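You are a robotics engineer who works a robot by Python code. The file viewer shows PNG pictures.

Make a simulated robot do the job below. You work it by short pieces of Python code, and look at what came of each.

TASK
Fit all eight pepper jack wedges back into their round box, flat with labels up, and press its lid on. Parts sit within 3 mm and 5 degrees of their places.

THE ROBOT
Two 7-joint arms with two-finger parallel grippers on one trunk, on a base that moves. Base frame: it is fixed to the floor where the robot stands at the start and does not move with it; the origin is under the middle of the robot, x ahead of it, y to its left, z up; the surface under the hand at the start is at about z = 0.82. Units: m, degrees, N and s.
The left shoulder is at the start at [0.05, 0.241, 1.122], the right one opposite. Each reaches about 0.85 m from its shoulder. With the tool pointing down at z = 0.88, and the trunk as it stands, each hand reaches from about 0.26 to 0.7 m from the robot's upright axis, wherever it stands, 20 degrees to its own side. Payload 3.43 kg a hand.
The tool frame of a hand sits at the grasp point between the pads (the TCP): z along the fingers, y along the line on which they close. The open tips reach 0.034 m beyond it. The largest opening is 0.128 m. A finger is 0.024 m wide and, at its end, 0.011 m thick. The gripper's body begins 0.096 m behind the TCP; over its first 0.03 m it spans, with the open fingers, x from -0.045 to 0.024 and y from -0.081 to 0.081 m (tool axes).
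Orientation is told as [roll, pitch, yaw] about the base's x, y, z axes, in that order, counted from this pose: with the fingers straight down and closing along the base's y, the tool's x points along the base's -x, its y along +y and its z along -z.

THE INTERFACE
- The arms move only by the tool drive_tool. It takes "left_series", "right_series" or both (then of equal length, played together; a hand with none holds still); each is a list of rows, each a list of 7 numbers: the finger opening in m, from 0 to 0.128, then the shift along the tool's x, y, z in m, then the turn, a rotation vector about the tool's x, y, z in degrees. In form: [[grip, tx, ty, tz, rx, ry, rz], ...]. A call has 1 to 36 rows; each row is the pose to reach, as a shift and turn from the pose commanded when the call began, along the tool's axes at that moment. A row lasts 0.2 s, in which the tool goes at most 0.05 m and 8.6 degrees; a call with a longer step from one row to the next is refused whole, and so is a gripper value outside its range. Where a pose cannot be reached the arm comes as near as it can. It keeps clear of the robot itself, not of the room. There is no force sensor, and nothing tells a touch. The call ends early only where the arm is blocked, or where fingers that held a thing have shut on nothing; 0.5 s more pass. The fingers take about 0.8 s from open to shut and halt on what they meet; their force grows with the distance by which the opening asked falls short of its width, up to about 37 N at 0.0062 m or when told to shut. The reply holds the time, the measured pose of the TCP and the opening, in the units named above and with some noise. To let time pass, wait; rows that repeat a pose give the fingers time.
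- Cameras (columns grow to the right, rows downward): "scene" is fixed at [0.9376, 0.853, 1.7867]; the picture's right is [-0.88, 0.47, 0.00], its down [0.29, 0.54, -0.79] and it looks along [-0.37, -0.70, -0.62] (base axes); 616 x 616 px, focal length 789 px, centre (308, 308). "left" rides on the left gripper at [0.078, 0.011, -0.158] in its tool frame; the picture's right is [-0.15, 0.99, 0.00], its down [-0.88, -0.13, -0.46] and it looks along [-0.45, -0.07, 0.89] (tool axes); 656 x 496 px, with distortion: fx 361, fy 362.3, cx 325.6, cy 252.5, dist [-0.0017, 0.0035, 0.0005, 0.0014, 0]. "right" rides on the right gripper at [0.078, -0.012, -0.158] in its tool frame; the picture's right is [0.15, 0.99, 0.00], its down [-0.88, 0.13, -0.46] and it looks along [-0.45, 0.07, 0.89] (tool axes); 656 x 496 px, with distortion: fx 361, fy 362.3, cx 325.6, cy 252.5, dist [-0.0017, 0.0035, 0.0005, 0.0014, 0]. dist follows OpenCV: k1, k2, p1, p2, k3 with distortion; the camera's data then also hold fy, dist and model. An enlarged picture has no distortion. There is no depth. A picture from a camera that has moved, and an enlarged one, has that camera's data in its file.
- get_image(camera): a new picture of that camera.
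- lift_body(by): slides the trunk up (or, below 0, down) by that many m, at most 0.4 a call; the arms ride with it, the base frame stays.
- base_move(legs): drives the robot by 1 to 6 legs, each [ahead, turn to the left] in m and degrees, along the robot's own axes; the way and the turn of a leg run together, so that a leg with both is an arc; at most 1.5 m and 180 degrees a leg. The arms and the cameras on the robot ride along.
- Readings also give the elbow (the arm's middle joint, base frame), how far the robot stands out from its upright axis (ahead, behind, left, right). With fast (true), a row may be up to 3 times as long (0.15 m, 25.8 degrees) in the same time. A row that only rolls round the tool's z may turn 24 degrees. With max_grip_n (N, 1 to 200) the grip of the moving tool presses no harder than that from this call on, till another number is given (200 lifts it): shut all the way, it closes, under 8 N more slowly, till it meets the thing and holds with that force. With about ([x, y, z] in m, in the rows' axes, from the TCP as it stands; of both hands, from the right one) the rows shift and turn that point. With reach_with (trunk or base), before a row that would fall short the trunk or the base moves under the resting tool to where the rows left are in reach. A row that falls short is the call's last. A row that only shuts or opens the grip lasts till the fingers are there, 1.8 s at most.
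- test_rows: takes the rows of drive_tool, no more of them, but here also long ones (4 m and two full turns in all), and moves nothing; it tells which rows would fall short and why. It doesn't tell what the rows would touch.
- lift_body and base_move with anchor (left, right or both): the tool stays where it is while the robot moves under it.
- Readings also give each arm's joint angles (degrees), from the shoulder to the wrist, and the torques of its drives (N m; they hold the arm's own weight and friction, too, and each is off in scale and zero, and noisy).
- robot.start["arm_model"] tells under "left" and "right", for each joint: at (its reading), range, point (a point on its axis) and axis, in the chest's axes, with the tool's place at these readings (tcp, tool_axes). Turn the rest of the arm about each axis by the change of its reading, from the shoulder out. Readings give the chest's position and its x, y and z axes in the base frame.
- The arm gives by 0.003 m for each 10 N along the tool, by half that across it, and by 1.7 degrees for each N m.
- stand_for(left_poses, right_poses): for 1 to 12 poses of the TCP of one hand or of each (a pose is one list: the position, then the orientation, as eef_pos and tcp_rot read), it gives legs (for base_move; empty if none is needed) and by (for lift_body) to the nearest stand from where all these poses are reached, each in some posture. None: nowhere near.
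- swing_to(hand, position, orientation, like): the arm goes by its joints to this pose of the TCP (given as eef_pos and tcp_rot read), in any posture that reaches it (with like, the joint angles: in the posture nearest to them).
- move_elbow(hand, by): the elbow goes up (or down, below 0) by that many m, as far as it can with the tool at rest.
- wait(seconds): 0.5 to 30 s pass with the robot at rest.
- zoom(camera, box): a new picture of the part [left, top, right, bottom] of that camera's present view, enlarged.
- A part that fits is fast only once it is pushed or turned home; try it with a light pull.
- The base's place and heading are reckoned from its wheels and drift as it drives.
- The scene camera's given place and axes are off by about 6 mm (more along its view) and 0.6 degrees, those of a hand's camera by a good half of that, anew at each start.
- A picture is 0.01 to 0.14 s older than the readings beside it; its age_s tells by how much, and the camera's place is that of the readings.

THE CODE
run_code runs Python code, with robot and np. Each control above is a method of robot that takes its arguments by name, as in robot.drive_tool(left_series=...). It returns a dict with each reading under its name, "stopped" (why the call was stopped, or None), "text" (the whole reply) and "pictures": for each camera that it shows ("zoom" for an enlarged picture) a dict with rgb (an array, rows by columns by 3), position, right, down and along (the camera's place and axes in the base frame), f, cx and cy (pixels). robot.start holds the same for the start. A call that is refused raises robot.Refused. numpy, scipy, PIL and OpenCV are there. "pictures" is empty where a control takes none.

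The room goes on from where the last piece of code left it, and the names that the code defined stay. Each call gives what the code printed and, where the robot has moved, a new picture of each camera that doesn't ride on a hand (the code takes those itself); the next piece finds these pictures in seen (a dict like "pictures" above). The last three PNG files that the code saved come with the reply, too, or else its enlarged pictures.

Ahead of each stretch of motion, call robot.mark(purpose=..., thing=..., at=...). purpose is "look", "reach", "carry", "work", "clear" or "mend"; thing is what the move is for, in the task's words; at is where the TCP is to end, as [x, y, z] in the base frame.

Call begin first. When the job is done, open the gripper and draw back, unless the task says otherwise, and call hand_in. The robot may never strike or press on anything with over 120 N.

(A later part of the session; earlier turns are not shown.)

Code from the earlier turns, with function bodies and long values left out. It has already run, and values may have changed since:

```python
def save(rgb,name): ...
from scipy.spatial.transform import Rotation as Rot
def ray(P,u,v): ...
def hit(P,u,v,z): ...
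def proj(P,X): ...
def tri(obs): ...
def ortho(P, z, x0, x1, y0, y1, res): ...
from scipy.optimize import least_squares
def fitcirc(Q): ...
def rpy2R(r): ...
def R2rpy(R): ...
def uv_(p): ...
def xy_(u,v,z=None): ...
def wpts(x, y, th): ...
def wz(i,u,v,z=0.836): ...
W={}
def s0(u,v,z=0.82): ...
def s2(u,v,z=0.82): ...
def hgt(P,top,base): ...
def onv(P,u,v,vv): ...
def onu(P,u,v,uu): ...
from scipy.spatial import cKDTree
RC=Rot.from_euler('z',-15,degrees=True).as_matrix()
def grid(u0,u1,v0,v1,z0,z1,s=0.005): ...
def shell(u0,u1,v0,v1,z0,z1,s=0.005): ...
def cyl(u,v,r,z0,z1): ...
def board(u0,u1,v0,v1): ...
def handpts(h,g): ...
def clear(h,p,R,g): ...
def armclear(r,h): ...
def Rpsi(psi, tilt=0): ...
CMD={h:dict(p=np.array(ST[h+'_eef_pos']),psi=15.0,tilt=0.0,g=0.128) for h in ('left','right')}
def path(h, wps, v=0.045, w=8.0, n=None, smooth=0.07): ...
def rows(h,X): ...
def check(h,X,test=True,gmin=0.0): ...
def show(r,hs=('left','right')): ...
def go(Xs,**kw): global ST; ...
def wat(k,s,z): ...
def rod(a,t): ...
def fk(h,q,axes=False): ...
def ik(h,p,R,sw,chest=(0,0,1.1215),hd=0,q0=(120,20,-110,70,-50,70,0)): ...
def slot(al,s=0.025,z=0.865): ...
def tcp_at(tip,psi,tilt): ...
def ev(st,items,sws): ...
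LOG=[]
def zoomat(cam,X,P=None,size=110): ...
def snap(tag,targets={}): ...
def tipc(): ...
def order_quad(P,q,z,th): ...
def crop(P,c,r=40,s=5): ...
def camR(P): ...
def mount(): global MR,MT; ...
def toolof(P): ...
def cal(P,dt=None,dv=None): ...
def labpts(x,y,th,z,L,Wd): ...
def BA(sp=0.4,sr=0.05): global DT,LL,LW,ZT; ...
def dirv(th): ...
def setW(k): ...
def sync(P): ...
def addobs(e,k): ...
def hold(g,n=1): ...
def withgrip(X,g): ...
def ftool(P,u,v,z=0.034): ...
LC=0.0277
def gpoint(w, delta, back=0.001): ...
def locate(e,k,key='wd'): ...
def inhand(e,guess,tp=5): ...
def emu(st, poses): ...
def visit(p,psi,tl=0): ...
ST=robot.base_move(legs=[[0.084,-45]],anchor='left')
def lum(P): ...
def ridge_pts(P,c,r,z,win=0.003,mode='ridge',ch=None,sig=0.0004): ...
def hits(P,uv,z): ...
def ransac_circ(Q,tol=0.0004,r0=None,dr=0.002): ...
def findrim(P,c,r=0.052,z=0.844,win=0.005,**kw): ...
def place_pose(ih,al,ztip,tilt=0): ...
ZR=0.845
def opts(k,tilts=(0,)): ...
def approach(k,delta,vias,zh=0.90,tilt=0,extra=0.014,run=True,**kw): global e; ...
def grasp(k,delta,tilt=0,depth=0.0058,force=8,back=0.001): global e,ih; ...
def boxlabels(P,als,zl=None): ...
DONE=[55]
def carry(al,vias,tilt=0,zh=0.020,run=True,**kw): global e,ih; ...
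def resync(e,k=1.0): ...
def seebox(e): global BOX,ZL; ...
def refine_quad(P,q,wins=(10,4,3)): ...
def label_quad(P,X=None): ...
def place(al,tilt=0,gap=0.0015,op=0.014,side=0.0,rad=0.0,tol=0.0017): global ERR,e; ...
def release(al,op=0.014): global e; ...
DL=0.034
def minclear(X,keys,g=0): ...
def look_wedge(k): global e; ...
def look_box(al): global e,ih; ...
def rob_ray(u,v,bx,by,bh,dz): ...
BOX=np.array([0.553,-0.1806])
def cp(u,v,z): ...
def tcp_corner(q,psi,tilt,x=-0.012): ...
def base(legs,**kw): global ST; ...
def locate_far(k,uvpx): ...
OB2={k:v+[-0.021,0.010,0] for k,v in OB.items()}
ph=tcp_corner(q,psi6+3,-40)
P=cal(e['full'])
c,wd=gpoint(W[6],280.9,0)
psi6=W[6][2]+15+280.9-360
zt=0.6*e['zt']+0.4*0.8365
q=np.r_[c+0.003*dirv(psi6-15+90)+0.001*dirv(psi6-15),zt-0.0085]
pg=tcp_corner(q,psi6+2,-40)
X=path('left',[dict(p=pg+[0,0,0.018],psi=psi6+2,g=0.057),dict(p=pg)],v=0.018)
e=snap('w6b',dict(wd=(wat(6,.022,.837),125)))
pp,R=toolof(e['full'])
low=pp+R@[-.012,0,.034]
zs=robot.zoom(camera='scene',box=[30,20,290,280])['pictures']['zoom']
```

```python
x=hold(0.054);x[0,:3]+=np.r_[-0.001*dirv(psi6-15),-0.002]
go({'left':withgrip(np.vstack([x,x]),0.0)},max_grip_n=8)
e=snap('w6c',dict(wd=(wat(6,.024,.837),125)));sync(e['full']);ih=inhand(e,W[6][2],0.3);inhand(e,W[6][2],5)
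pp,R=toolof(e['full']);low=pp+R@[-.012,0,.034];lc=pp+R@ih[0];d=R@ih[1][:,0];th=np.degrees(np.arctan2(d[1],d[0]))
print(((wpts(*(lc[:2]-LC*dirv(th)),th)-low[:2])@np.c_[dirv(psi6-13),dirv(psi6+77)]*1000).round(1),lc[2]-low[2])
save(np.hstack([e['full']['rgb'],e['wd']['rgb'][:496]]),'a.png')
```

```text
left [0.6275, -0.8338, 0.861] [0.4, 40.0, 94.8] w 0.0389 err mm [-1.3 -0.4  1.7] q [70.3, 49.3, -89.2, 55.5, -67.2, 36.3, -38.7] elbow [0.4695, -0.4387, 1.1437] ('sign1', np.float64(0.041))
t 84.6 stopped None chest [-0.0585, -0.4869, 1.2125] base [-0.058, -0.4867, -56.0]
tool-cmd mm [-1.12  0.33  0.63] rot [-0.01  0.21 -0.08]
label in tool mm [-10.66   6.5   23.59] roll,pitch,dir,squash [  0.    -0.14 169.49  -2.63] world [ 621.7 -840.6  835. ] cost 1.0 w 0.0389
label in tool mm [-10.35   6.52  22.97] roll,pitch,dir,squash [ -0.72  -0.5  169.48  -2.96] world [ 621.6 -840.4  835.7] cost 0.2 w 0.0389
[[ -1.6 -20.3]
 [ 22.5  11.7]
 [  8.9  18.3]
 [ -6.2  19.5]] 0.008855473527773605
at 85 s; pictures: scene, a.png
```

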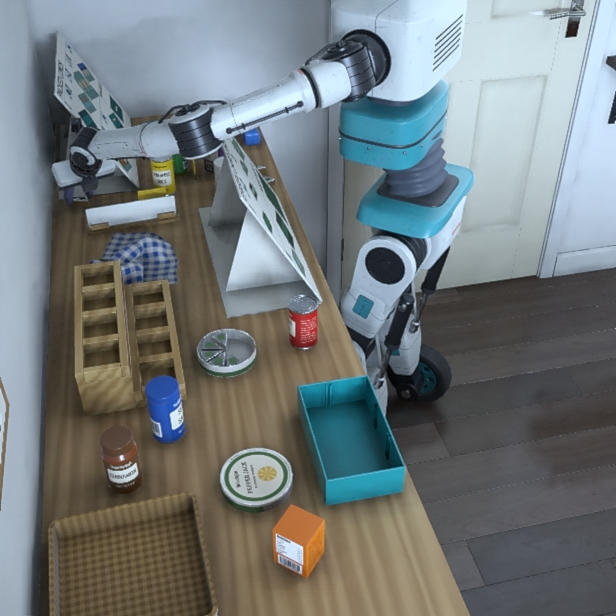

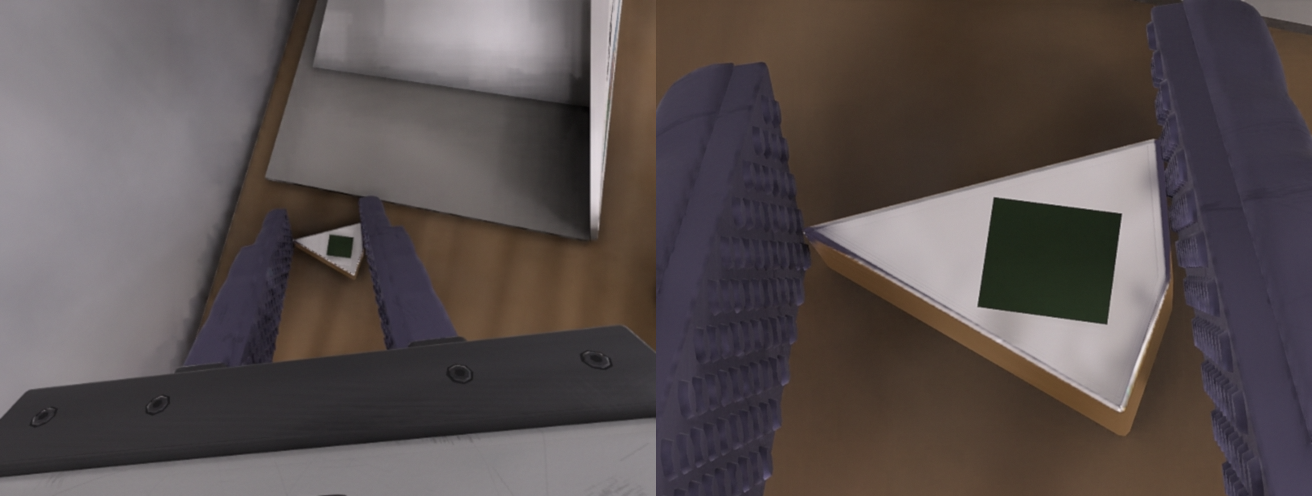

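```python
resync(e,0.5)
robot.mark(purpose='carry',thing='pepper jack wedge',at=slot(235,0.025,0.88).tolist())
X=path('left',[dict(p=CMD['left']['p']+np.r_[xy_(-0.006,0.004),0.04]),dict(p=xy_(0.81,-0.60,0.96)),dict(p=xy_(0.805,-0.53,1.045))],v=0.036);check('left',X,gmin=0.039)
go({'left':X})
e=snap('w6d',dict(wd=(tipc()+[0,0,.002],135)));sync(e['full']);ih2=inhand(e,W[6][2],0.3)
assert 0.036<ST['left_width']<0.041 and np.linalg.norm(ih2[0]-ih[0])<0.002
Xs=np.array([np.r_[X[-1,:3]-s*np.r_[dirv(-56),0],X[-1,3:]] for s in np.linspace(0,0.2,6)]);check('left',Xs,test=False,gmin=0.039)
assert minclear(Xs,['sign1'])>0.03 and ST['left_elbow'][2]>1.17
base([[-0.19,0]])
e=snap('B1',dict(wd=(tipc()+[0,0,.002],135)));sync(e['full']);ih=inhand(e,W[6][2],0.3)
save(np.hstack([e['full']['rgb'],e['wd']['rgb'][:496]]),'a.png')
```

```text
left 9 rows; clearance {'sign2': (0.052, 2), 'wall': (0.011, 0), 'card': (0.039, 0)}
every row is in reach
left [0.6417, -0.7199, 1.0465] [0.1, 40.0, 94.7] w 0.0389 err mm [1.3 0.4 1.5] q [91.2, 74.7, -88.9, 80.6, -72.1, 56.1, -28.5] elbow [0.4728, -0.3135, 1.2148] ('sign1', np.float64(0.092))
t 86.7 stopped None chest [-0.0585, -0.4868, 1.2121] base [-0.058, -0.4867, -56.0]
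tool-cmd mm [0.12 1.28 0.53] rot [-0.1   0.07  0.06]
label in tool mm [-10.49   6.51  23.19] roll,pitch,dir,squash [ -0.    -0.09 169.63  -2.67] world [ 634.6 -726.4 1021. ] cost 0.6 w 0.0389
left 6 rows; clearance {'wall': (0.027, 0), 'sign1': (0.042, 5)}
left [0.5374, -0.5602, 1.0461] [0.1, 40.0, 95.0] w 0.0389 err mm [0. 0. 0.] q [91.2, 74.6, -88.9, 80.5, -72.0, 56.1, -28.6] elbow [0.3652, -0.1531, 1.2149] ('sign1', np.float64(0.096))
t 88.6 stopped None chest [-0.1622, -0.3297, 1.2128] base [-0.161, -0.3306, -55.9]
stand [-0.0699 -0.361 ] -40.9 right hand [ 0.0204 -0.8403  1.2123]
tool-cmd mm [-1.26  0.97  0.85] rot [0.01 0.07 0.14]
label in tool mm [-10.45   6.52  23.15] roll,pitch,dir,squash [  0.    -0.09 169.8   -2.62] world [ 530.2 -566.6 1022.5] cost 0.4 w 0.0389
at 89 s; pictures: scene, a.png
```

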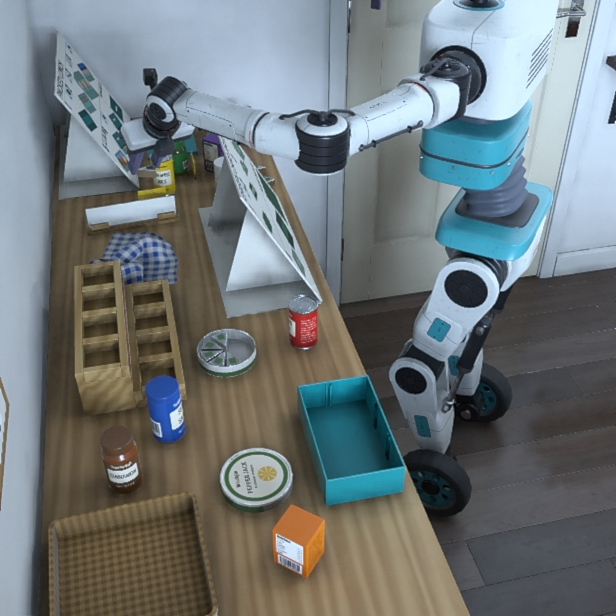

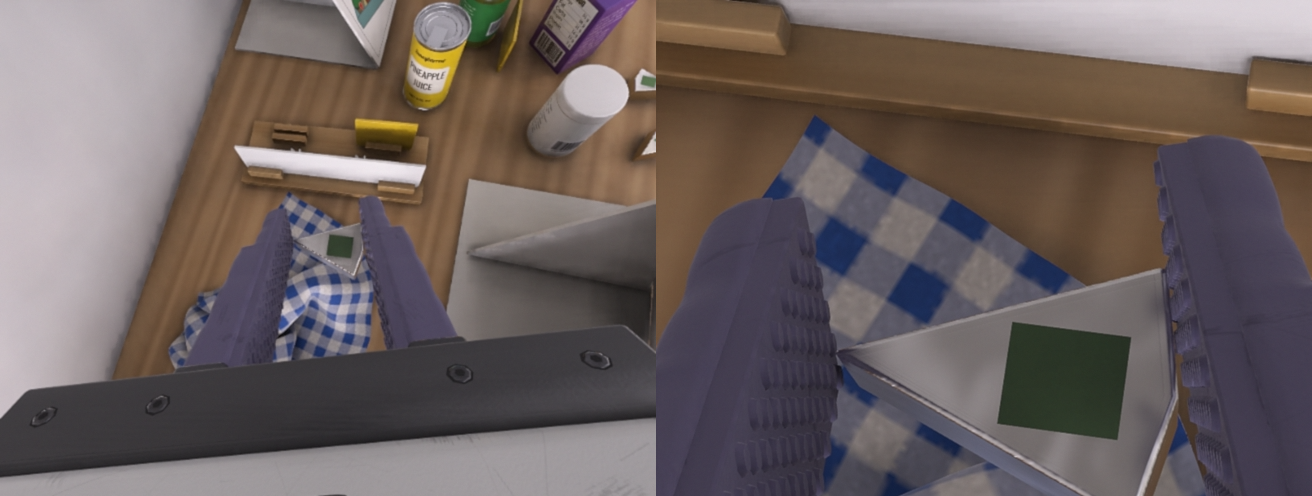

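```python
P=cal(e['full']);PA=cal([E for E in LOG if E['tag']=='hiA'][0]['full'])
print('now sign1 far',uv_(hit(P,469,180,0.823)),'sign2',uv_(hit(P,235,49,0.823)),'edge',uv_(hit(P,243,0,.82)),uv_(hit(P,113,376,.82)))
print('A sign1 near',uv_(hit(PA,434.5,113,0.823)),uv_(hit(PA,566,170,0.823)),'can top',uv_(hit(PA,515,233,0.908)),'box',uv_(BOX))
BOXA=BOX.copy();BOX=BOXA+xy_(-0.015,0.011)
can=uv_(hit(PA,515,233,0.908))[:2]+[-0.015,0.011];OB2['can']=cyl(*can,0.029,0.82,0.91);KD={k:cKDTree(v@RC.T) for k,v in OB2.items()}
resync(e)
for al in (235,190,145):
    p,psi=place_pose(ih,al,ZR+0.0015,-40);print(al,psi,uv_(p),{a:round(float(v),3) for a,v in clear('left',p,Rpsi(psi,-40),0.053).items() if v<0.07})
    X=path('left',[dict(p=xy_(0.66,-0.16,1.02),psi=CMD['left']['psi']),dict(p=p+np.r_[xy_(0.03,0.0),0.07],psi=psi),dict(p=p)]);check('left',X)
for al,psi in [(190,32),(235,213),(235,134),(145,123),(145,167)]:
    print(al,psi,{a:round(float(v),3) for z in (0.88,0.92) for a,v in clear('left',slot(al,0.037,z),Rpsi(psi),0.042).items() if v<0.07})
opts(7);opts(8)
```

```text
now sign1 far [ 0.5561 -0.5588  0.823 ] sign2 [ 0.8757 -0.6839  0.823 ] edge [ 0.889  -0.7635  0.82  ] [ 0.8942 -0.2581  0.82  ]
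A sign1 near [ 0.5631 -0.146   0.823 ] [ 0.3695 -0.149   0.823 ] can top [ 0.432  -0.0438  0.908 ] box [ 0.5812 -0.0315]
235 160.066042605917 [ 0.5424 -0.0399  0.8803] {'sign1': 0.035, 'can': 0.014, 'rackL': 0.068}
left 15 rows; clearance {'sign1': (0.015, 9), 'can': (0.014, 14)}
every row is in reach
190 115.066042605917 [ 0.5357 -0.0174  0.8803] {'can': 0.038, 'rackL': 0.069}
left 13 rows; clearance {'sign1': (0.039, 5), 'can': (0.038, 12)}
every row is in reach
145 70.06604260591698 [0.5468 0.0033 0.8803] {'can': 0.057, 'salt': 0.062, 'rackL': 0.064}
left 14 rows; clearance {'sign1': (0.041, 5)}
left hand would fall short: row 12 (row 12: the arm is stretched; short by 0.01 m and 1.0 degrees; another posture of the arm reaches the last pose; with reach_with the robot looks for a place from which the rows are in reach)
190 32 {'sign1': 0.045, 'can': 0.06}
235 213 {'sign1': 0.038, 'can': 0.07}
235 134 {'sign1': 0.006}
145 123 {'sign1': 0.062, 'can': 0.057}
145 167 {'sign1': 0.054, 'can': 0.07}
7 -21.75 psi -156 0 {'sign1': 0.028}
7 21.75 psi -112 0 {'sign1': 0.031, 'white': 0.037}
7 79.1 psi -55 0 {'sign1': 0.008, 'white': 0.029}
7 100.9 psi -33 0 {'sign1': 0.008, 'white': 0.037}
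7 158.25 psi 24 0 {'sign1': 0.039}
7 201.75 psi 68 0 {'white': 0.037}
7 259.1 psi 125 0 {'sign1': 0.008, 'white': 0.029}
7 280.9 psi 147 0 {'sign1': 0.008, 'white': 0.037}
8 -21.75 psi -30 0 {'white': 0.035}
8 21.75 psi 13 0 {'purple': 0.026}
8 79.1 psi 71 0 {'purple': 0.023}
8 100.9 psi 92 0 {'purple': 0.026}
8 158.25 psi 150 0 {'white': 0.035}
8 201.75 psi 193 0 {'purple': 0.026}
8 259.1 psi 251 0 {'purple': 0.023}
8 280.9 psi 272 0 {'purple': 0.026}
at 89 s; pictures: scene
```

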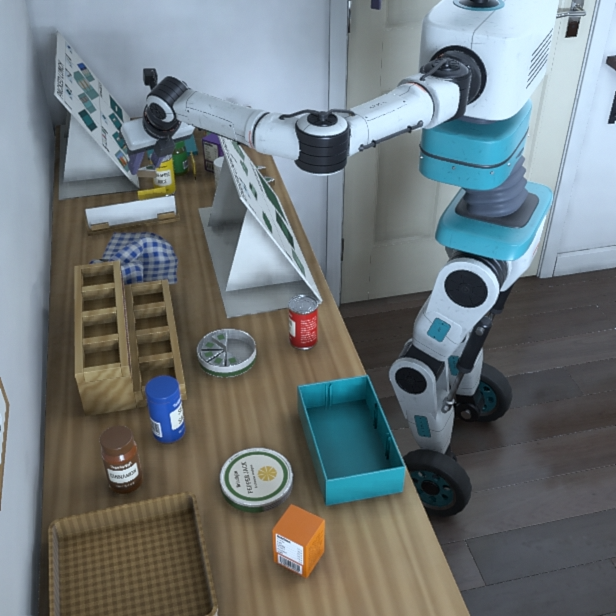

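```python
d=np.r_[xy_(0.003,0.0015),0];BOX=BOX+d[:2];KD={k:cKDTree(v@RC.T+d) for k,v in OB2.items()}
for k in (7,8): W[k]+=d
p,psi=place_pose(ih,190.3,ZR+0.02,-40)
X=path('left',[dict(p=xy_(0.665,-0.17,1.02),psi=CMD['left']['psi']),dict(p=p+np.r_[xy_(0.025,-0.003),0.055],psi=psi),dict(p=p+[0,0,0.025]),dict(p=p)],v=0.04,smooth=0.05);check('left',X,gmin=0.039)
assert minclear(X,['sign1','can'])>0.025
robot.mark(purpose='carry',thing='pepper jack wedge',at=(p-[0,0,0.018]).tolist())
go({'left':X})
def wdspot(): return np.array(ST['left_eef_pos'])+rpy2R(ST['left_tcp_rot'])@ih[0]
def inhand(e,guess,tp=5,t0=None):
    P=cal(e['wd']);p,R=toolof(e['wd']);t=p+R@(t0 if t0 is not None else [0,0,0.028])
    q,Q=order_quad(P,label_quad(e['wd'],t),t[2],guess)
    L=labpts(0,0,0,0,LL,LW);ay=R[:,1]
    def f(x):
        M=Rot.from_euler('xyz',x[3:6],degrees=True).apply(L);M=M+np.outer(M@ay,ay)*x[6]/100
        return np.r_[(proj(P,M+x[:3]/1000)-q).ravel()/0.15,x[3:5]/tp,x[6]/10]
    s=least_squares(f,np.r_[Q.mean(0)*1000,0,0,guess,0]);x=s.x
    print('label in tool mm',(R.T@(x[:3]/1000-p)*1000).round(2),'roll,pitch,dir,squash',x[3:].round(2),'world',x[:3].round(1),'cost %.1f'%(2*s.cost),'w',e['w'])
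    return R.T@(x[:3]/1000-p),R.T@Rot.from_euler('xyz',x[3:6],degrees=True).as_matrix()
def look_box(al):
    global e,ih
    e=snap('c%d'%al,dict(wd=(wdspot(),110),box=(np.r_[BOX,0.84],300)));sync(e['full']);ih=inhand(e,al-15,0.3,ih[0])
    im=seebox(e);e['labs']=boxlabels(e['box'],DONE);save(np.hstack([im[:496],e['wd']['rgb'][:496]]),'a.png')
look_box(190.3)
```

```text
left 15 rows; clearance {'sign1': (0.032, 8), 'can': (0.05, 14)}
every row is in reach
left [0.517, -0.1552, 0.8961] [0.2, 40.1, 100.8] w 0.0389 err mm [ 0.8 -0.3 -2.7] q [93.3, 120.2, -116.5, 77.6, -41.8, 57.5, -88.3] elbow [0.2146, 0.0347, 1.1954] ('teal', np.float64(0.158))
t 92.0 stopped None chest [-0.1622, -0.3297, 1.2132] base [-0.1614, -0.3302, -55.9]
tool-cmd mm [-1.18 -1.48 -1.65] rot [-0.   0.2  0.3]
label in tool mm [-10.42   6.52  23.05] roll,pitch,dir,squash [  0.01  -0.18 175.59  -2.55] world [ 509.8 -164.3  872.8] cost 1.2 w 0.0389
circle [ 546.3  -165.38] r 52.97 79 sd 0.22 cam [ 0.496 -0.119  1.065]
rim z 0.8472
 slot 55 hidden
 slot 325 radial 42.7 side -3.6 dir 0.3 z 840.0 rms 0.10
 slot 10 radial 37.2 side -8.8 dir 0.3 z 840.2 rms 0.09
 slot 100.5 hidden
 slot 280.5 hidden
at 92 s; pictures: scene, a.png
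```

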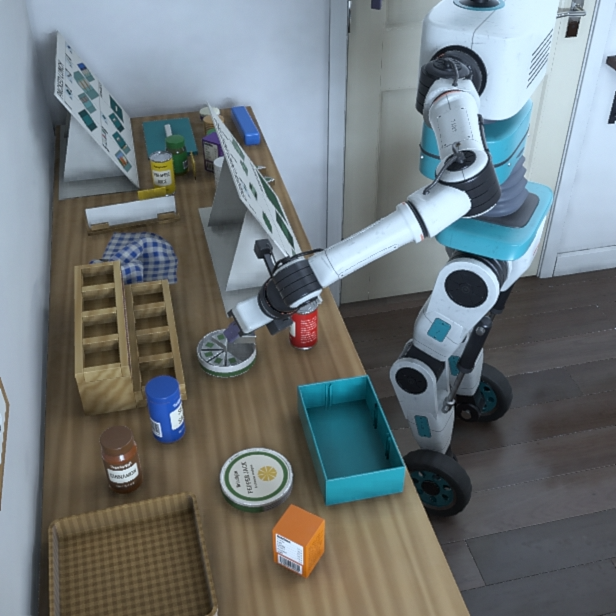

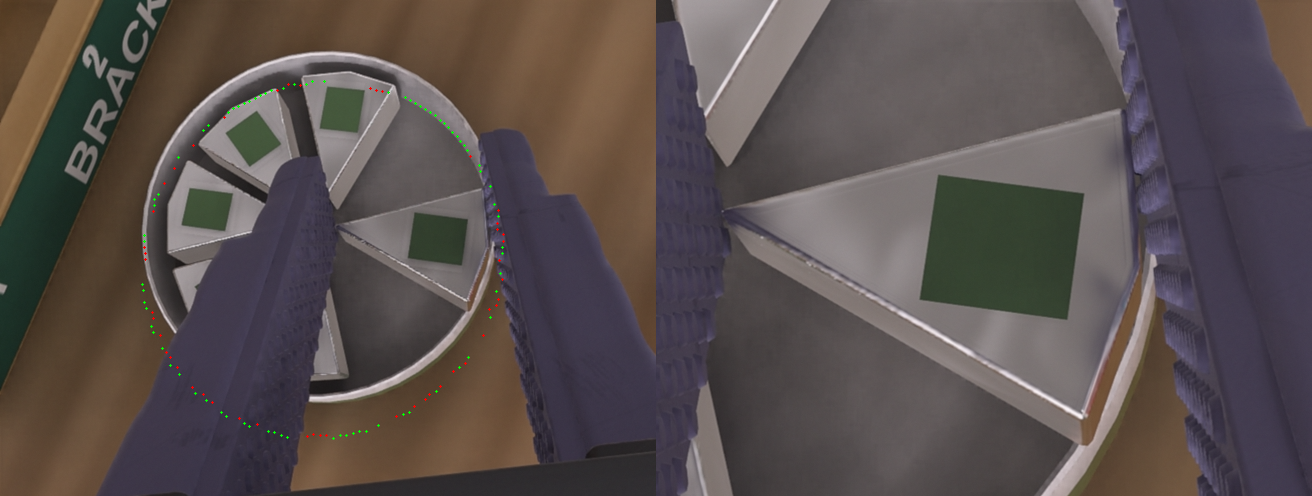

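```python
BOX=fitcirc([hit(cal(e['box']),u,v,ZR) for u,v in [(325,53),(144,232),(330,399),(470,133),(440,350)]])[0]
look_box(190.3);print(uv_(BOX)-uv_(BOXA))
```

```text
tool-cmd mm [-1.18 -1.48 -1.65] rot [-0.   0.2  0.3]
label in tool mm [-10.42   6.52  23.05] roll,pitch,dir,squash [  0.01  -0.18 175.6   -2.55] world [ 509.8 -164.3  872.8] cost 1.1 w 0.0389
circle [ 547.88 -175.42] r 52.20 156 sd 0.12 cam [ 0.496 -0.119  1.065]
rim z 0.8452
 slot 55 hidden
 slot 325 radial 34.4 side 1.6 dir 0.3 z 840.1 rms 0.10
 slot 10 radial 35.1 side 1.0 dir 0.3 z 840.3 rms 0.10
 slot 100.5 hidden
 slot 280.5 radial 36.1 side -0.8 dir 0.3 z 840.3 rms 0.05
[-0.0066  0.0039]
at 92 s; pictures: a.png
```

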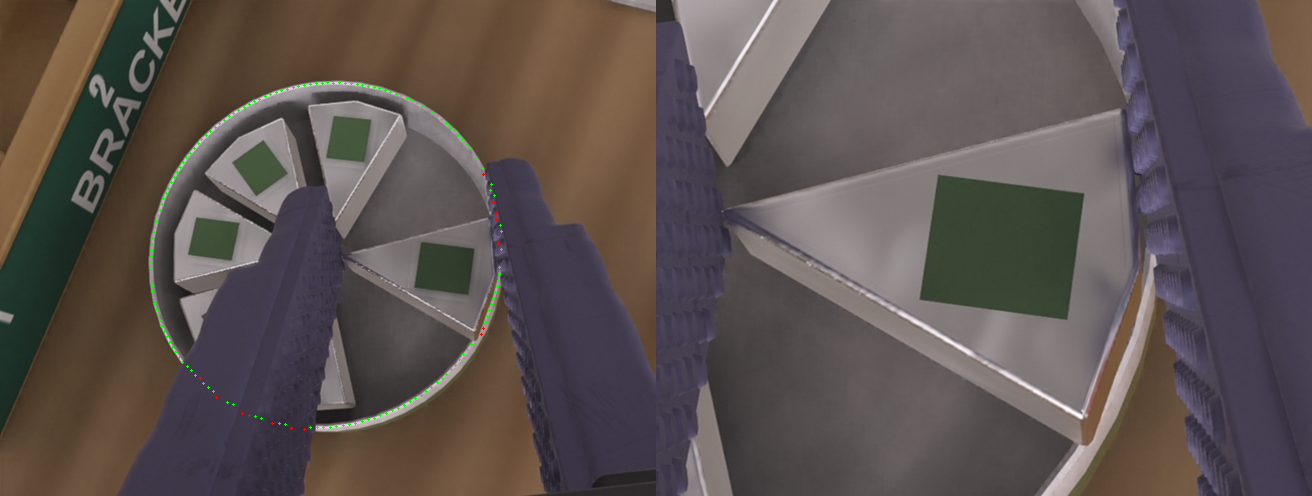

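```python
def prerelease(al,off):
    global e,ERR
    e=snap('p%d'%al,dict(wd=(wdspot(),110),box=(np.r_[BOX,0.84],300)));sync(e['full']);t,_=inhand(e,al-15,0.3,ih[0]);seebox(e)
    pp,R=toolof(e['full']);ERR=(pp+R@t)[:2]-BOX-DL*dirv(al-15)-off;print('error before release radial, side',ERR@dirv(al-15)*1000,ERR@dirv(al+75)*1000,'gap to rim',1000*(min((pp+R@[x,0,.034])[2] for x in (-.012,.012))-e['zr']))
def place(al,tilt=0,gap=0.0017,op=0.014,side=0.0,rad=0.0,tol=0.0017):
    off=side*dirv(al+75)+rad*dirv(al-15)
    resync(e);p,psi=place_pose(ih,al,e['zr']+gap,tilt);p[:2]+=off
    R=toolof(e['full'])[1];psi-=Rot.from_matrix(R@Rpsi(CMD['left']['psi'],tilt).T).as_rotvec(degrees=True)[2]
    go({'left':path('left',[dict(p=p+[0,0,0.012],psi=psi),dict(p=p)],v=0.012)})
    prerelease(al,off)
    if np.linalg.norm(ERR)>tol: print('NOT released');save(e['box']['rgb'],'a.png');return False
    return release(al,op)
place(190.3,tilt=-40)
```

```text
left [0.5206, -0.1654, 0.8814] [0.3, 40.1, 100.1] w 0.0389 err mm [ 1.5 -0.7  0.7] q [95.5, 117.9, -120.7, 75.7, -40.4, 55.9, -90.1] elbow [0.2257, 0.0295, 1.192] ('teal', np.float64(0.145))
t 93.2 stopped None chest [-0.1622, -0.3297, 1.2132] base [-0.1614, -0.3302, -55.9]
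tool-cmd mm [0.73 0.36 0.56] rot [-0.08  0.21 -0.05]
label in tool mm [-10.3    6.55  22.74] roll,pitch,dir,squash [  0.03  -0.25 174.94  -2.68] world [ 514.5 -172.1  857.3] cost 1.9 w 0.0389
circle [ 548.46 -174.97] r 52.30 150 sd 0.13 cam [ 0.501 -0.127  1.049]
rim z 0.8455
error before release radial, side -0.018466611819005056 0.030180489472282593 gap to rim 2.0374068369973797
left [0.5206, -0.1655, 0.8815] [0.3, 40.1, 100.1] w 0.0528 err mm [ 1.5 -0.8  0.8] q [95.5, 117.9, -120.7, 75.7, -40.4, 55.9, -90.1] elbow [0.2257, 0.0295, 1.192] ('teal', np.float64(0.145))
t 93.9 stopped None chest [-0.1623, -0.3297, 1.2132] base [-0.1614, -0.3302, -55.9]
circle [ 548.59 -175.04] r 52.25 165 sd 0.13 cam [ 0.502 -0.127  1.05 ]
rim z 0.8453
 slot 55 hidden
 slot 325 hidden
 slot 10 hidden
 slot 100.5 hidden
 slot 280.5 radial 36.1 side -1.3 dir -0.2 z 841.0 rms 0.09
 slot 190.3 radial 34.1 side 0.3 dir -0.3 z 840.5 rms 0.32
at 94 s; pictures: scene, b.png
```

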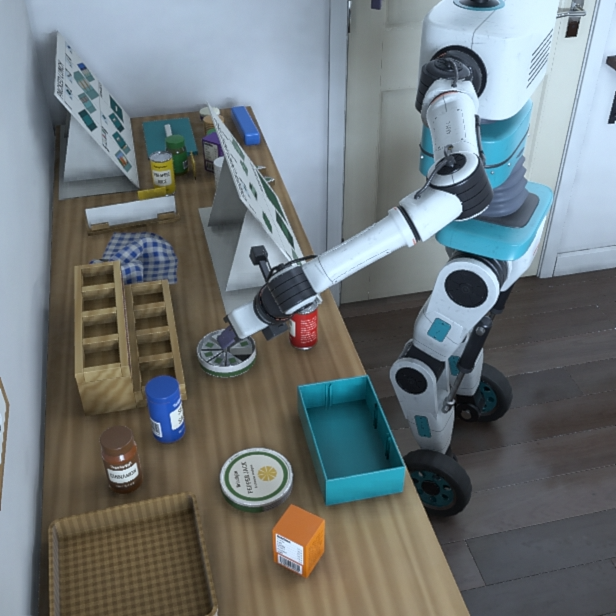

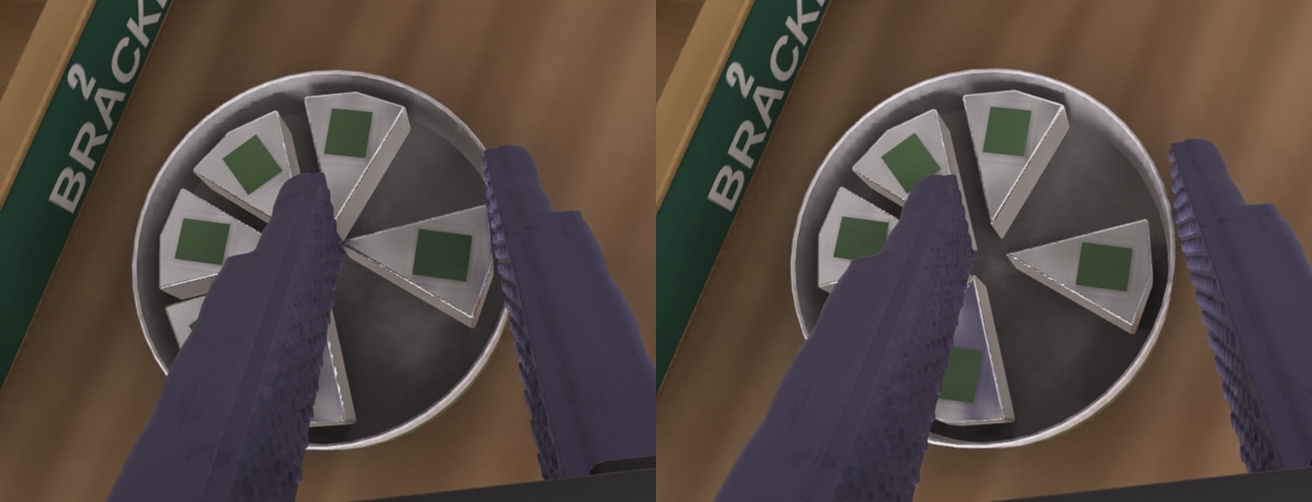

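```python
OB3={k:v+[0.003,0.0015,0] for k,v in OB2.items()};OB3['can']=cyl(0.425,-0.04,0.029,0.82,0.91);OB3['sign1']=np.vstack([board(0.360,0.517,-0.562,-0.138),grid(0.49,0.545,-0.215,-0.215,0.82,0.92)])
KD={k:cKDTree(v@RC.T) for k,v in OB3.items()}
resync(e,0.5)
vias=[dict(p=CMD['left']['p']+np.r_[xy_(-0.003,0.008),0.035]),dict(p=xy_(0.49,-0.005,0.985),tilt=-22),dict(p=xy_(0.385,-0.09,1.005),tilt=0),dict(p=xy_(0.38,-0.52,1.0)),dict(p=xy_(0.385,-0.65,0.975))]
X=approach(8,21.75,vias,run=False,smooth=0.035)
assert minclear(X,['sign1','can'])>0.03 and 'every row' in robot.test_rows(left_series=rows('left',X))['text']
approach(8,21.75,vias,smooth=0.035)
```

```text
left 24 rows; clearance {'can': (0.027, 2), 'sign1': (0.023, 7), 'white': (0.054, 23), 'purple': (0.026, 23)}
every row is in reach
Traceback (most recent call last):
  File "code67", line 7, in <module>
    assert minclear(X,['sign1','can'])>0.03 and 'every row' in robot.test_rows(left_series=rows('left',X))['text']
           ^^^^^^^^^^^^^^^^^^^^^^^^^^^^^^^^^^^^^^^^^^^^^^^^^^^^^^^^^^^^^^^^^^^^^^^^^^^^^^^^^^^^^^^^^^^^^^^^^^^^^^^
AssertionError
at 94 s; pictures: scene
```

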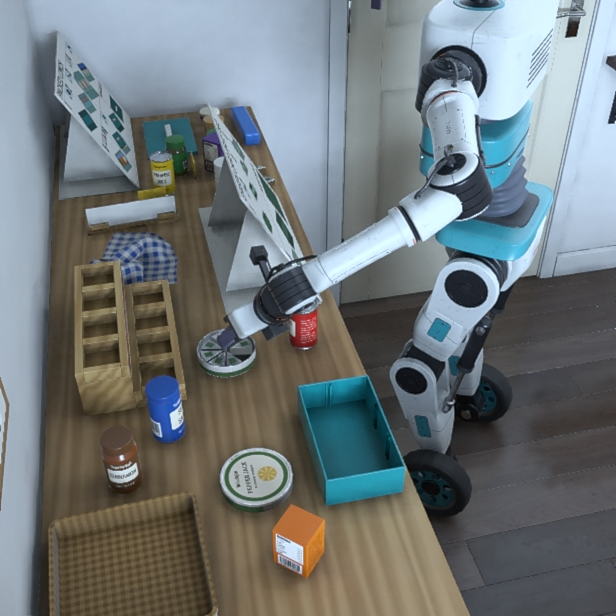

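```python
vias=[dict(p=CMD['left']['p']+np.r_[xy_(0.0,0.006),0.05]),dict(p=xy_(0.49,0.0,0.99),tilt=-22,g=0.042),dict(p=xy_(0.395,-0.05,1.01),tilt=-4),dict(p=xy_(0.378,-0.15,1.012),tilt=0),dict(p=xy_(0.378,-0.52,1.005)),dict(p=xy_(0.385,-0.65,0.975))]
X=approach(8,21.75,vias,run=False,smooth=0.035)
assert minclear(X,['sign1','can'])>0.028 and 'every row' in robot.test_rows(left_series=rows('left',X))['text']
approach(8,21.75,vias,smooth=0.035)
```

```text
left 24 rows; clearance {'can': (0.036, 3), 'sign1': (0.033, 17), 'white': (0.054, 23), 'purple': (0.026, 23)}
every row is in reach
left 24 rows; clearance {'can': (0.036, 3), 'sign1': (0.033, 17), 'white': (0.054, 23), 'purple': (0.026, 23)}
every row is in reach
left [0.2031, -0.783, 0.9015] [-0.1, -0.2, -1.6] w 0.0413 err mm [ 3.2 -1.2  1.5] q [78.3, 4.6, -82.0, 50.2, -103.5, 87.9, -80.7] elbow [0.2361, -0.4841, 1.1505] ('sign1', np.float64(0.109))
t 99.3 stopped None chest [-0.1623, -0.3297, 1.2128] base [-0.1614, -0.3302, -55.9]
tool-cmd mm [ 2.99 -0.81  0.82] rot [-0.12  0.01  0.21]
wedge 8 label [ 198.95 -780.89  -23.63  837.27] rms px 0.04 shift [ 1.3 -2.6 -0.1]
at 99 s; pictures: scene, a.png
```

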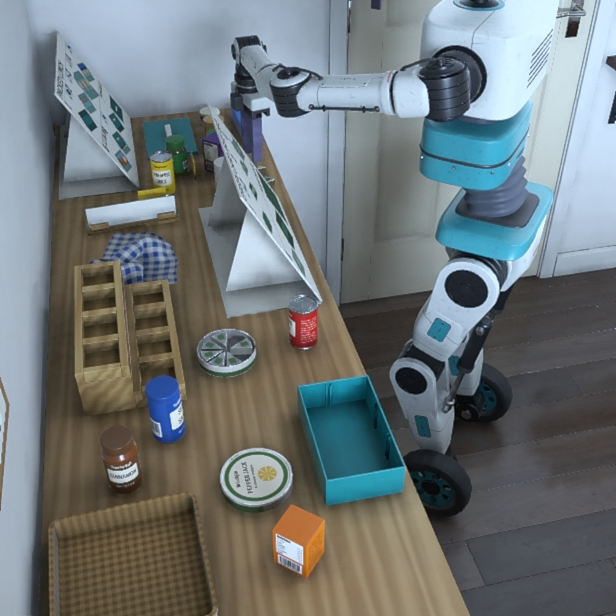

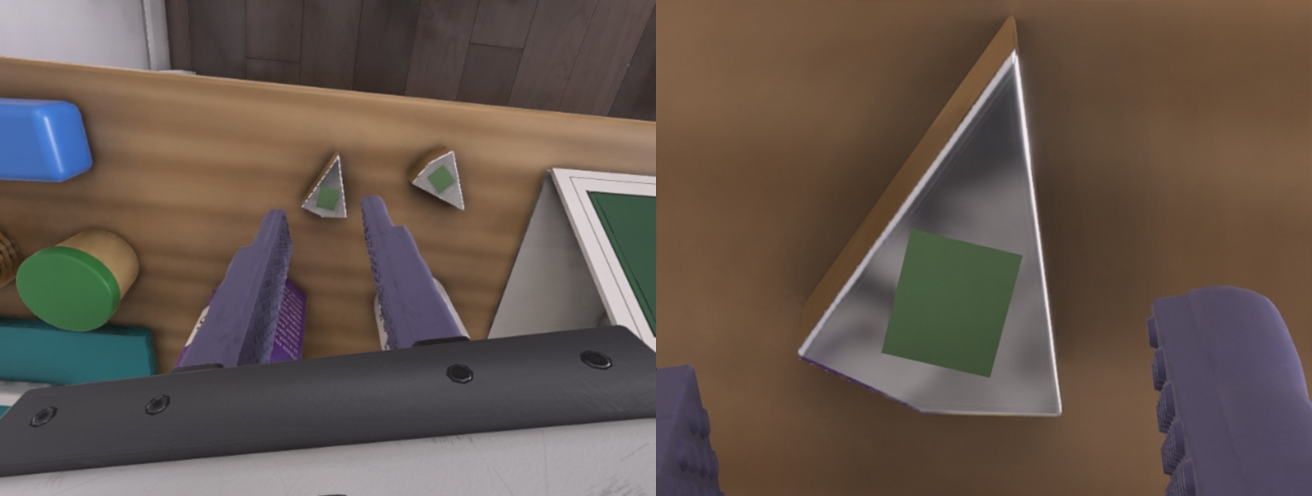

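```python
locate(dict(wd=zoomat('left',wat(7,.024,.837),e['full'])),7);print('sign corner',uv_(hit(cal(e['full']),551,169,0.825)))
grasp(8,21.75,depth=0.0058)
assert 0.024<ST['left_width']<0.029 and 25<ih[0][2]*1000<30.2
resync(e,0.5)
p,psi=place_pose(ih,145.2,ZR+0.02);print(psi)
X=path('left',[dict(p=CMD['left']['p']+np.r_[xy_(-0.004,0.004),0.05],psi=CMD['left']['psi']),dict(p=xy_(0.382,-0.64,0.985)),dict(p=xy_(0.375,-0.54,1.015)),dict(p=xy_(0.375,-0.14,1.015)),dict(p=xy_(0.40,-0.045,1.005)),dict(p=xy_(0.50,0.005,0.975)),dict(p=p+[0,0,0.03],psi=psi),dict(p=p)],smooth=0.03)
check('left',X,gmin=0.027)
assert minclear(X,['sign1','can'],0.027)>0.03 and 'every row' in robot.test_rows(left_series=rows('left',X))['text']
robot.mark(purpose='carry',thing='pepper jack wedge',at=(p-[0,0,0.018]).tolist())
go({'left':X});look_box(145.2)
```

```text
wedge 7 label [ 198.98 -710.05 -148.59  837.29] rms px 0.10 shift [ 1.  -2.5  0.4]
sign corner [ 0.3663 -0.562   0.825 ]
left [0.201, -0.7835, 0.8651] [0.0, -0.1, -1.5] w 0.0267 err mm [-0.1  1.  -0.1] q [75.4, 2.9, -83.3, 46.6, -104.6, 84.2, -82.2] elbow [0.2323, -0.49, 1.137] ('sign1', np.float64(0.097))
t 101.8 stopped None chest [-0.1623, -0.3297, 1.2128] base [-0.1614, -0.3302, -55.9]
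tool-cmd mm [-1.43  0.27  1.3 ] rot [-0.05  0.11  0.3 ]
label in tool mm [ 1.76  3.51 28.25] roll,pitch,dir,squash [  0.13   0.08 -23.79  -3.09] world [ 198.  -780.7  838.2] cost 0.9 w 0.0267
167.41075354634552
left 23 rows; clearance {'white': (0.055, 2), 'purple': (0.029, 0), 'sign1': (0.042, 5), 'can': (0.038, 19)}
every row is in reach
left [0.5255, -0.1434, 0.8973] [0.0, -0.2, 152.7] w 0.0267 err mm [-1.1  1.7 -1.7] q [74.7, 107.2, -95.2, 85.1, -83.4, 70.9, 5.1] elbow [0.2739, -0.0068, 1.2309] ('sign1', np.float64(0.106))
t 107.1 stopped None chest [-0.1634, -0.3297, 1.2132] base [-0.1614, -0.3302, -55.9]
tool-cmd mm [-2.63  1.48 -1.3 ] rot [0.04 0.15 0.26]
label in tool mm [ 1.84  3.47 28.28] roll,pitch,dir,squash [  0.11   0.03 130.46  -3.14] world [ 524.  -147.5  869.4] cost 0.6 w 0.0267
circle [ 549.16 -174.77] r 52.08 160 sd 0.11 cam [ 0.587 -0.19   1.052]
rim z 0.8449
 slot 55 radial 34.1 side 0.6 dir -0.1 z 841.0 rms 0.51
 slot 325 radial 33.5 side 1.3 dir 0.2 z 840.4 rms 0.07
 slot 10 radial 34.2 side 1.4 dir 0.2 z 840.3 rms 0.09
 slot 100.5 radial 34.2 side -0.6 dir 0.6 z 840.4 rms 0.87
 slot 280.5 radial 35.6 side -1.7 dir 0.2 z 840.5 rms 0.11
 slot 190.3 hidden
at 107 s; pictures: scene, a.png
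```

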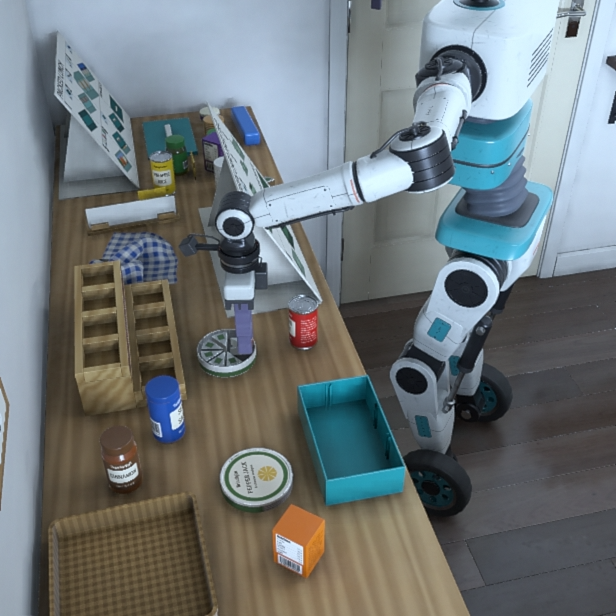

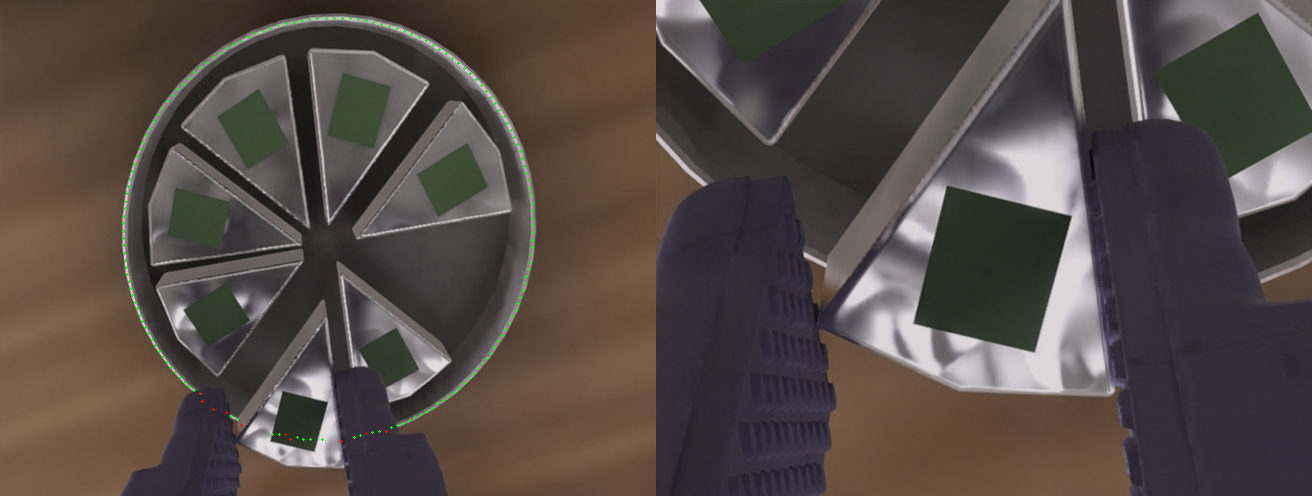

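```python
place(145.2)
```

```text
left [0.5282, -0.146, 0.8799] [0.1, -0.2, 152.2] w 0.0267 err mm [ 1.  -1.1 -0.7] q [73.8, 105.3, -97.5, 83.3, -82.5, 67.8, 4.3] elbow [0.2805, -0.0162, 1.2274] ('sign1', np.float64(0.101))
t 108.2 stopped None chest [-0.1633, -0.3297, 1.2132] base [-0.1614, -0.3302, -55.9]
tool-cmd mm [ 0.41 -1.29  0.19] rot [0.07 0.16 0.11]
label in tool mm [ 1.86  3.47 28.23] roll,pitch,dir,squash [  0.08   0.03 130.06  -3.16] world [ 527.5 -150.1  852.6] cost 0.3 w 0.0267
circle [ 549.21 -175.3 ] r 52.22 142 sd 0.11 cam [ 0.591 -0.193  1.035]
rim z 0.8453
error before release radial, side -0.6849749429180361 0.2913728384667481 gap to rim 1.5293058015225514
left [0.5282, -0.146, 0.8798] [0.1, -0.2, 152.2] w 0.0405 err mm [ 1.  -1.1 -0.8] q [73.8, 105.3, -97.5, 83.3, -82.5, 67.8, 4.3] elbow [0.2805, -0.0162, 1.2274] ('sign1', np.float64(0.101))
t 109.0 stopped None chest [-0.1634, -0.3297, 1.2132] base [-0.1614, -0.3302, -55.9]
circle [ 548.99 -175.59] r 52.33 144 sd 0.10 cam [ 0.591 -0.193  1.035]
rim z 0.8455
 slot 55 radial 34.2 side 0.5 dir -0.1 z 841.8 rms 0.23
 slot 325 radial 33.5 side 1.1 dir -0.1 z 841.4 rms 0.05
 slot 10 radial 34.3 side 1.2 dir -0.1 z 841.4 rms 0.11
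 slot 100.5 radial 34.4 side -0.7 dir 0.1 z 841.8 rms 0.30
 slot 280.5 radial 35.6 side -2.0 dir -0.1 z 841.4 rms 0.11
 slot 190.3 hidden
 slot 145.2 radial 33.7 side 0.1 dir -0.1 z 840.3 rms 0.27
at 109 s; pictures: scene, b.png
```

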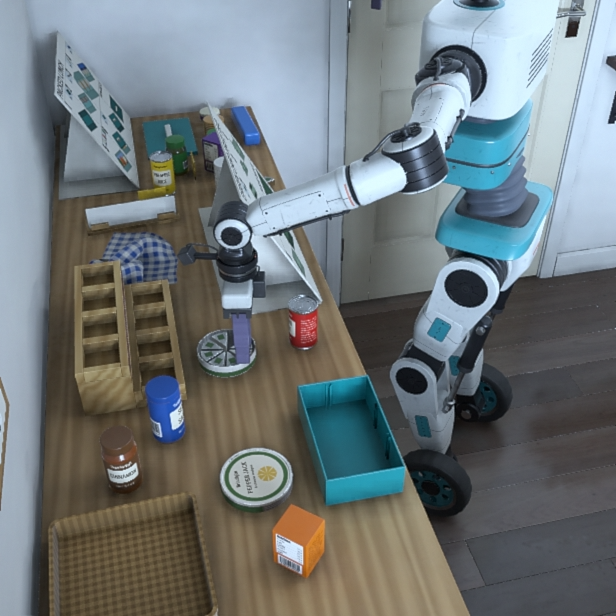

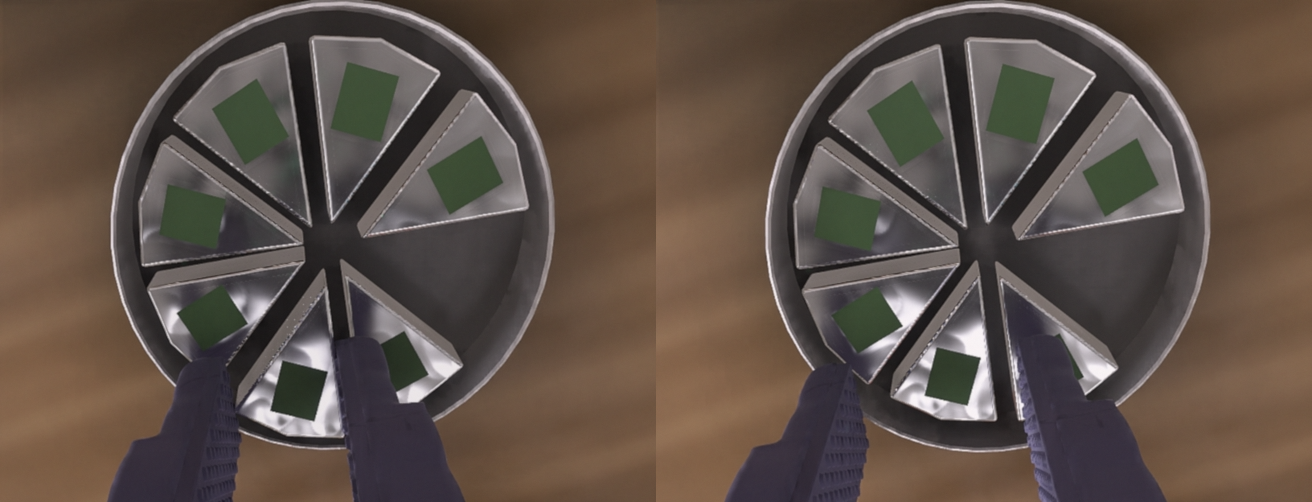

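```python
resync(e,0.5)
vias=[dict(p=CMD['left']['p']+np.r_[xy_(-0.002,0.002),0.05]),dict(p=xy_(0.49,0.005,0.985)),dict(p=xy_(0.395,-0.05,1.01)),dict(p=xy_(0.375,-0.15,1.012)),dict(p=xy_(0.372,-0.55,1.008)),dict(p=xy_(0.372,-0.625,0.97))]
X=approach(7,-21.75,vias,run=False,smooth=0.03)
assert minclear(X,['sign1','can'])>0.024 and 'every row' in robot.test_rows(left_series=rows('left',X))['text']
approach(7,-21.75,vias,smooth=0.03)
```

```text
left 22 rows; clearance {'sign1': (0.038, 21), 'can': (0.042, 3), 'white': (0.051, 19)}
every row is in reach
left 22 rows; clearance {'sign1': (0.038, 21), 'can': (0.042, 3), 'white': (0.051, 19)}
every row is in reach
left [0.1981, -0.7139, 0.8998] [-0.2, -0.1, -170.6] w 0.0405 err mm [ 0.8 -0.  -0.2] q [76.1, 19.2, -82.8, 76.7, -103.3, 89.5, 122.2] elbow [0.2982, -0.43, 1.1421] ('sign1', np.float64(0.09))
t 114.0 stopped None chest [-0.1635, -0.33, 1.211] base [-0.1614, -0.3302, -55.9]
tool-cmd mm [ 1.75  0.14 -1.28] rot [ 0.09  0.01 -0.13]
wedge 7 label [ 198.6  -710.48 -148.78  836.58] rms px 0.12 shift [-0.3 -0.5 -0.2]
at 114 s; pictures: scene, a.png
```

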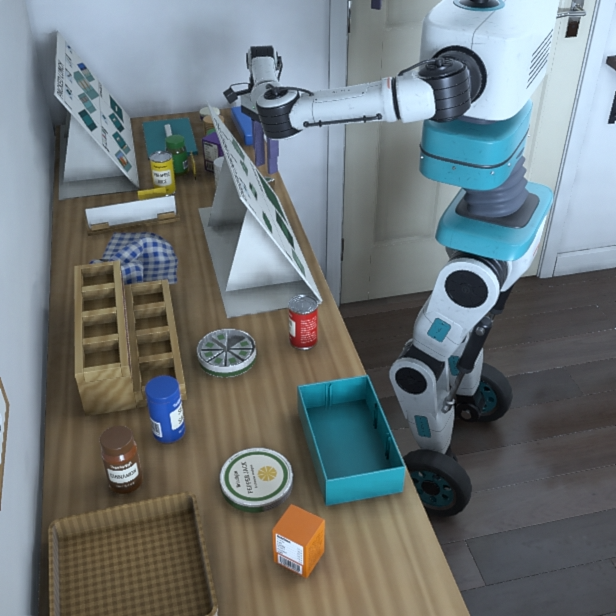

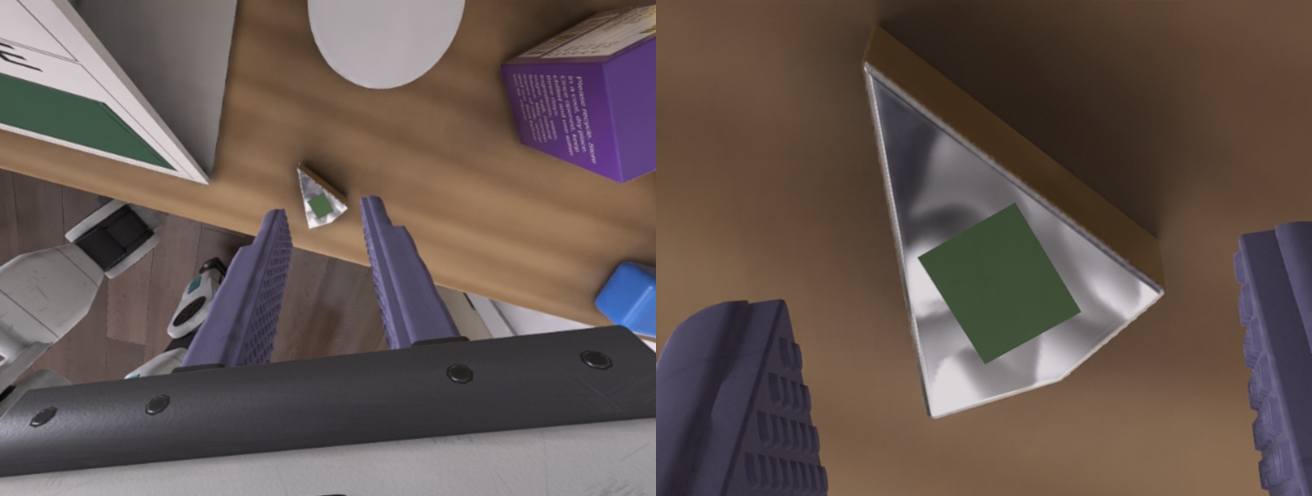

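```python
grasp(7,-21.75,depth=0.0058)
assert 0.024<ST['left_width']<0.029 and 25<ih[0][2]*1000<30.2
resync(e,0.5)
p,psi=place_pose(ih,235.2,ZR+0.02);print(psi)
X=path('left',[dict(p=CMD['left']['p']+np.r_[xy_(-0.002,0.002),0.06],psi=CMD['left']['psi']),dict(p=xy_(0.372,-0.615,0.985)),dict(p=xy_(0.372,-0.54,1.015)),dict(p=xy_(0.375,-0.14,1.015)),dict(p=xy_(0.40,-0.05,1.008)),dict(p=xy_(0.485,-0.01,0.985)),dict(p=xy_(0.545,-0.025,0.94),psi=psi),dict(p=p+[0,0,0.015]),dict(p=p)],smooth=0.025)
check('left',X,gmin=0.027)
assert minclear(X,['sign1','can'],0.027)>0.027 and 'every row' in robot.test_rows(left_series=rows('left',X))['text']
robot.mark(purpose='carry',thing='pepper jack wedge',at=(p-[0,0,0.018]).tolist())
go({'left':X});look_box(235.2)
```

```text
left [0.1971, -0.7161, 0.8652] [-0.3, -0.1, -170.5] w 0.0268 err mm [ 0.2 -1.8  0.5] q [73.3, 17.9, -84.2, 74.1, -105.3, 86.3, 121.3] elbow [0.2912, -0.4327, 1.1267] ('sign1', np.float64(0.088))
t 116.5 stopped None chest [-0.1635, -0.33, 1.211] base [-0.1614, -0.3302, -55.9]
tool-cmd mm [-0.59 -0.96  1.29] rot [0.27 0.03 0.06]
label in tool mm [ 2.46 -3.65 29.  ] roll,pitch,dir,squash [  -0.3     0.06 -148.25   -2.79] world [ 198.1 -711.1  837.1] cost 3.8 w 0.0268
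212.9823382089337
left 23 rows; clearance {'sign1': (0.033, 0), 'white': (0.053, 0), 'can': (0.044, 18)}
every row is in reach
left [0.5205, -0.2026, 0.8988] [0.1, -0.1, -161.9] w 0.0268 err mm [-1.4 -0.8 -0.2] q [74.9, 102.2, -92.9, 88.8, -86.2, 72.3, 59.9] elbow [0.292, -0.027, 1.2266] ('sign1', np.float64(0.06))
t 122.3 stopped None chest [-0.1632, -0.3303, 1.2136] base [-0.1614, -0.3302, -55.9]
tool-cmd mm [-1.94 -1.62  0.49] rot [-0.13  0.04  0.2 ]
label in tool mm [ 2.61 -3.55 28.46] roll,pitch,dir,squash [ -0.14   0.02 220.27  -2.89] world [ 521.3 -199.3  871. ] cost 1.7 w 0.0268
circle [ 548.96 -175.7 ] r 52.17 158 sd 0.12 cam [ 0.597 -0.191  1.054]
rim z 0.8452
 slot 55 radial 34.1 side 0.4 dir -0.2 z 840.8 rms 0.09
 slot 325 radial 33.6 side 1.0 dir -0.2 z 841.3 rms 0.13
 slot 10 radial 34.2 side 1.1 dir -0.1 z 841.0 rms 0.03
 slot 100.5 radial 34.2 side -0.7 dir -0.0 z 840.6 rms 0.08
 slot 280.5 radial 35.8 side -2.0 dir -0.1 z 841.6 rms 0.38
 slot 190.3 hidden
 slot 145.2 radial 33.5 side 0.2 dir -0.2 z 840.8 rms 0.05
at 122 s; pictures: scene, a.png
```

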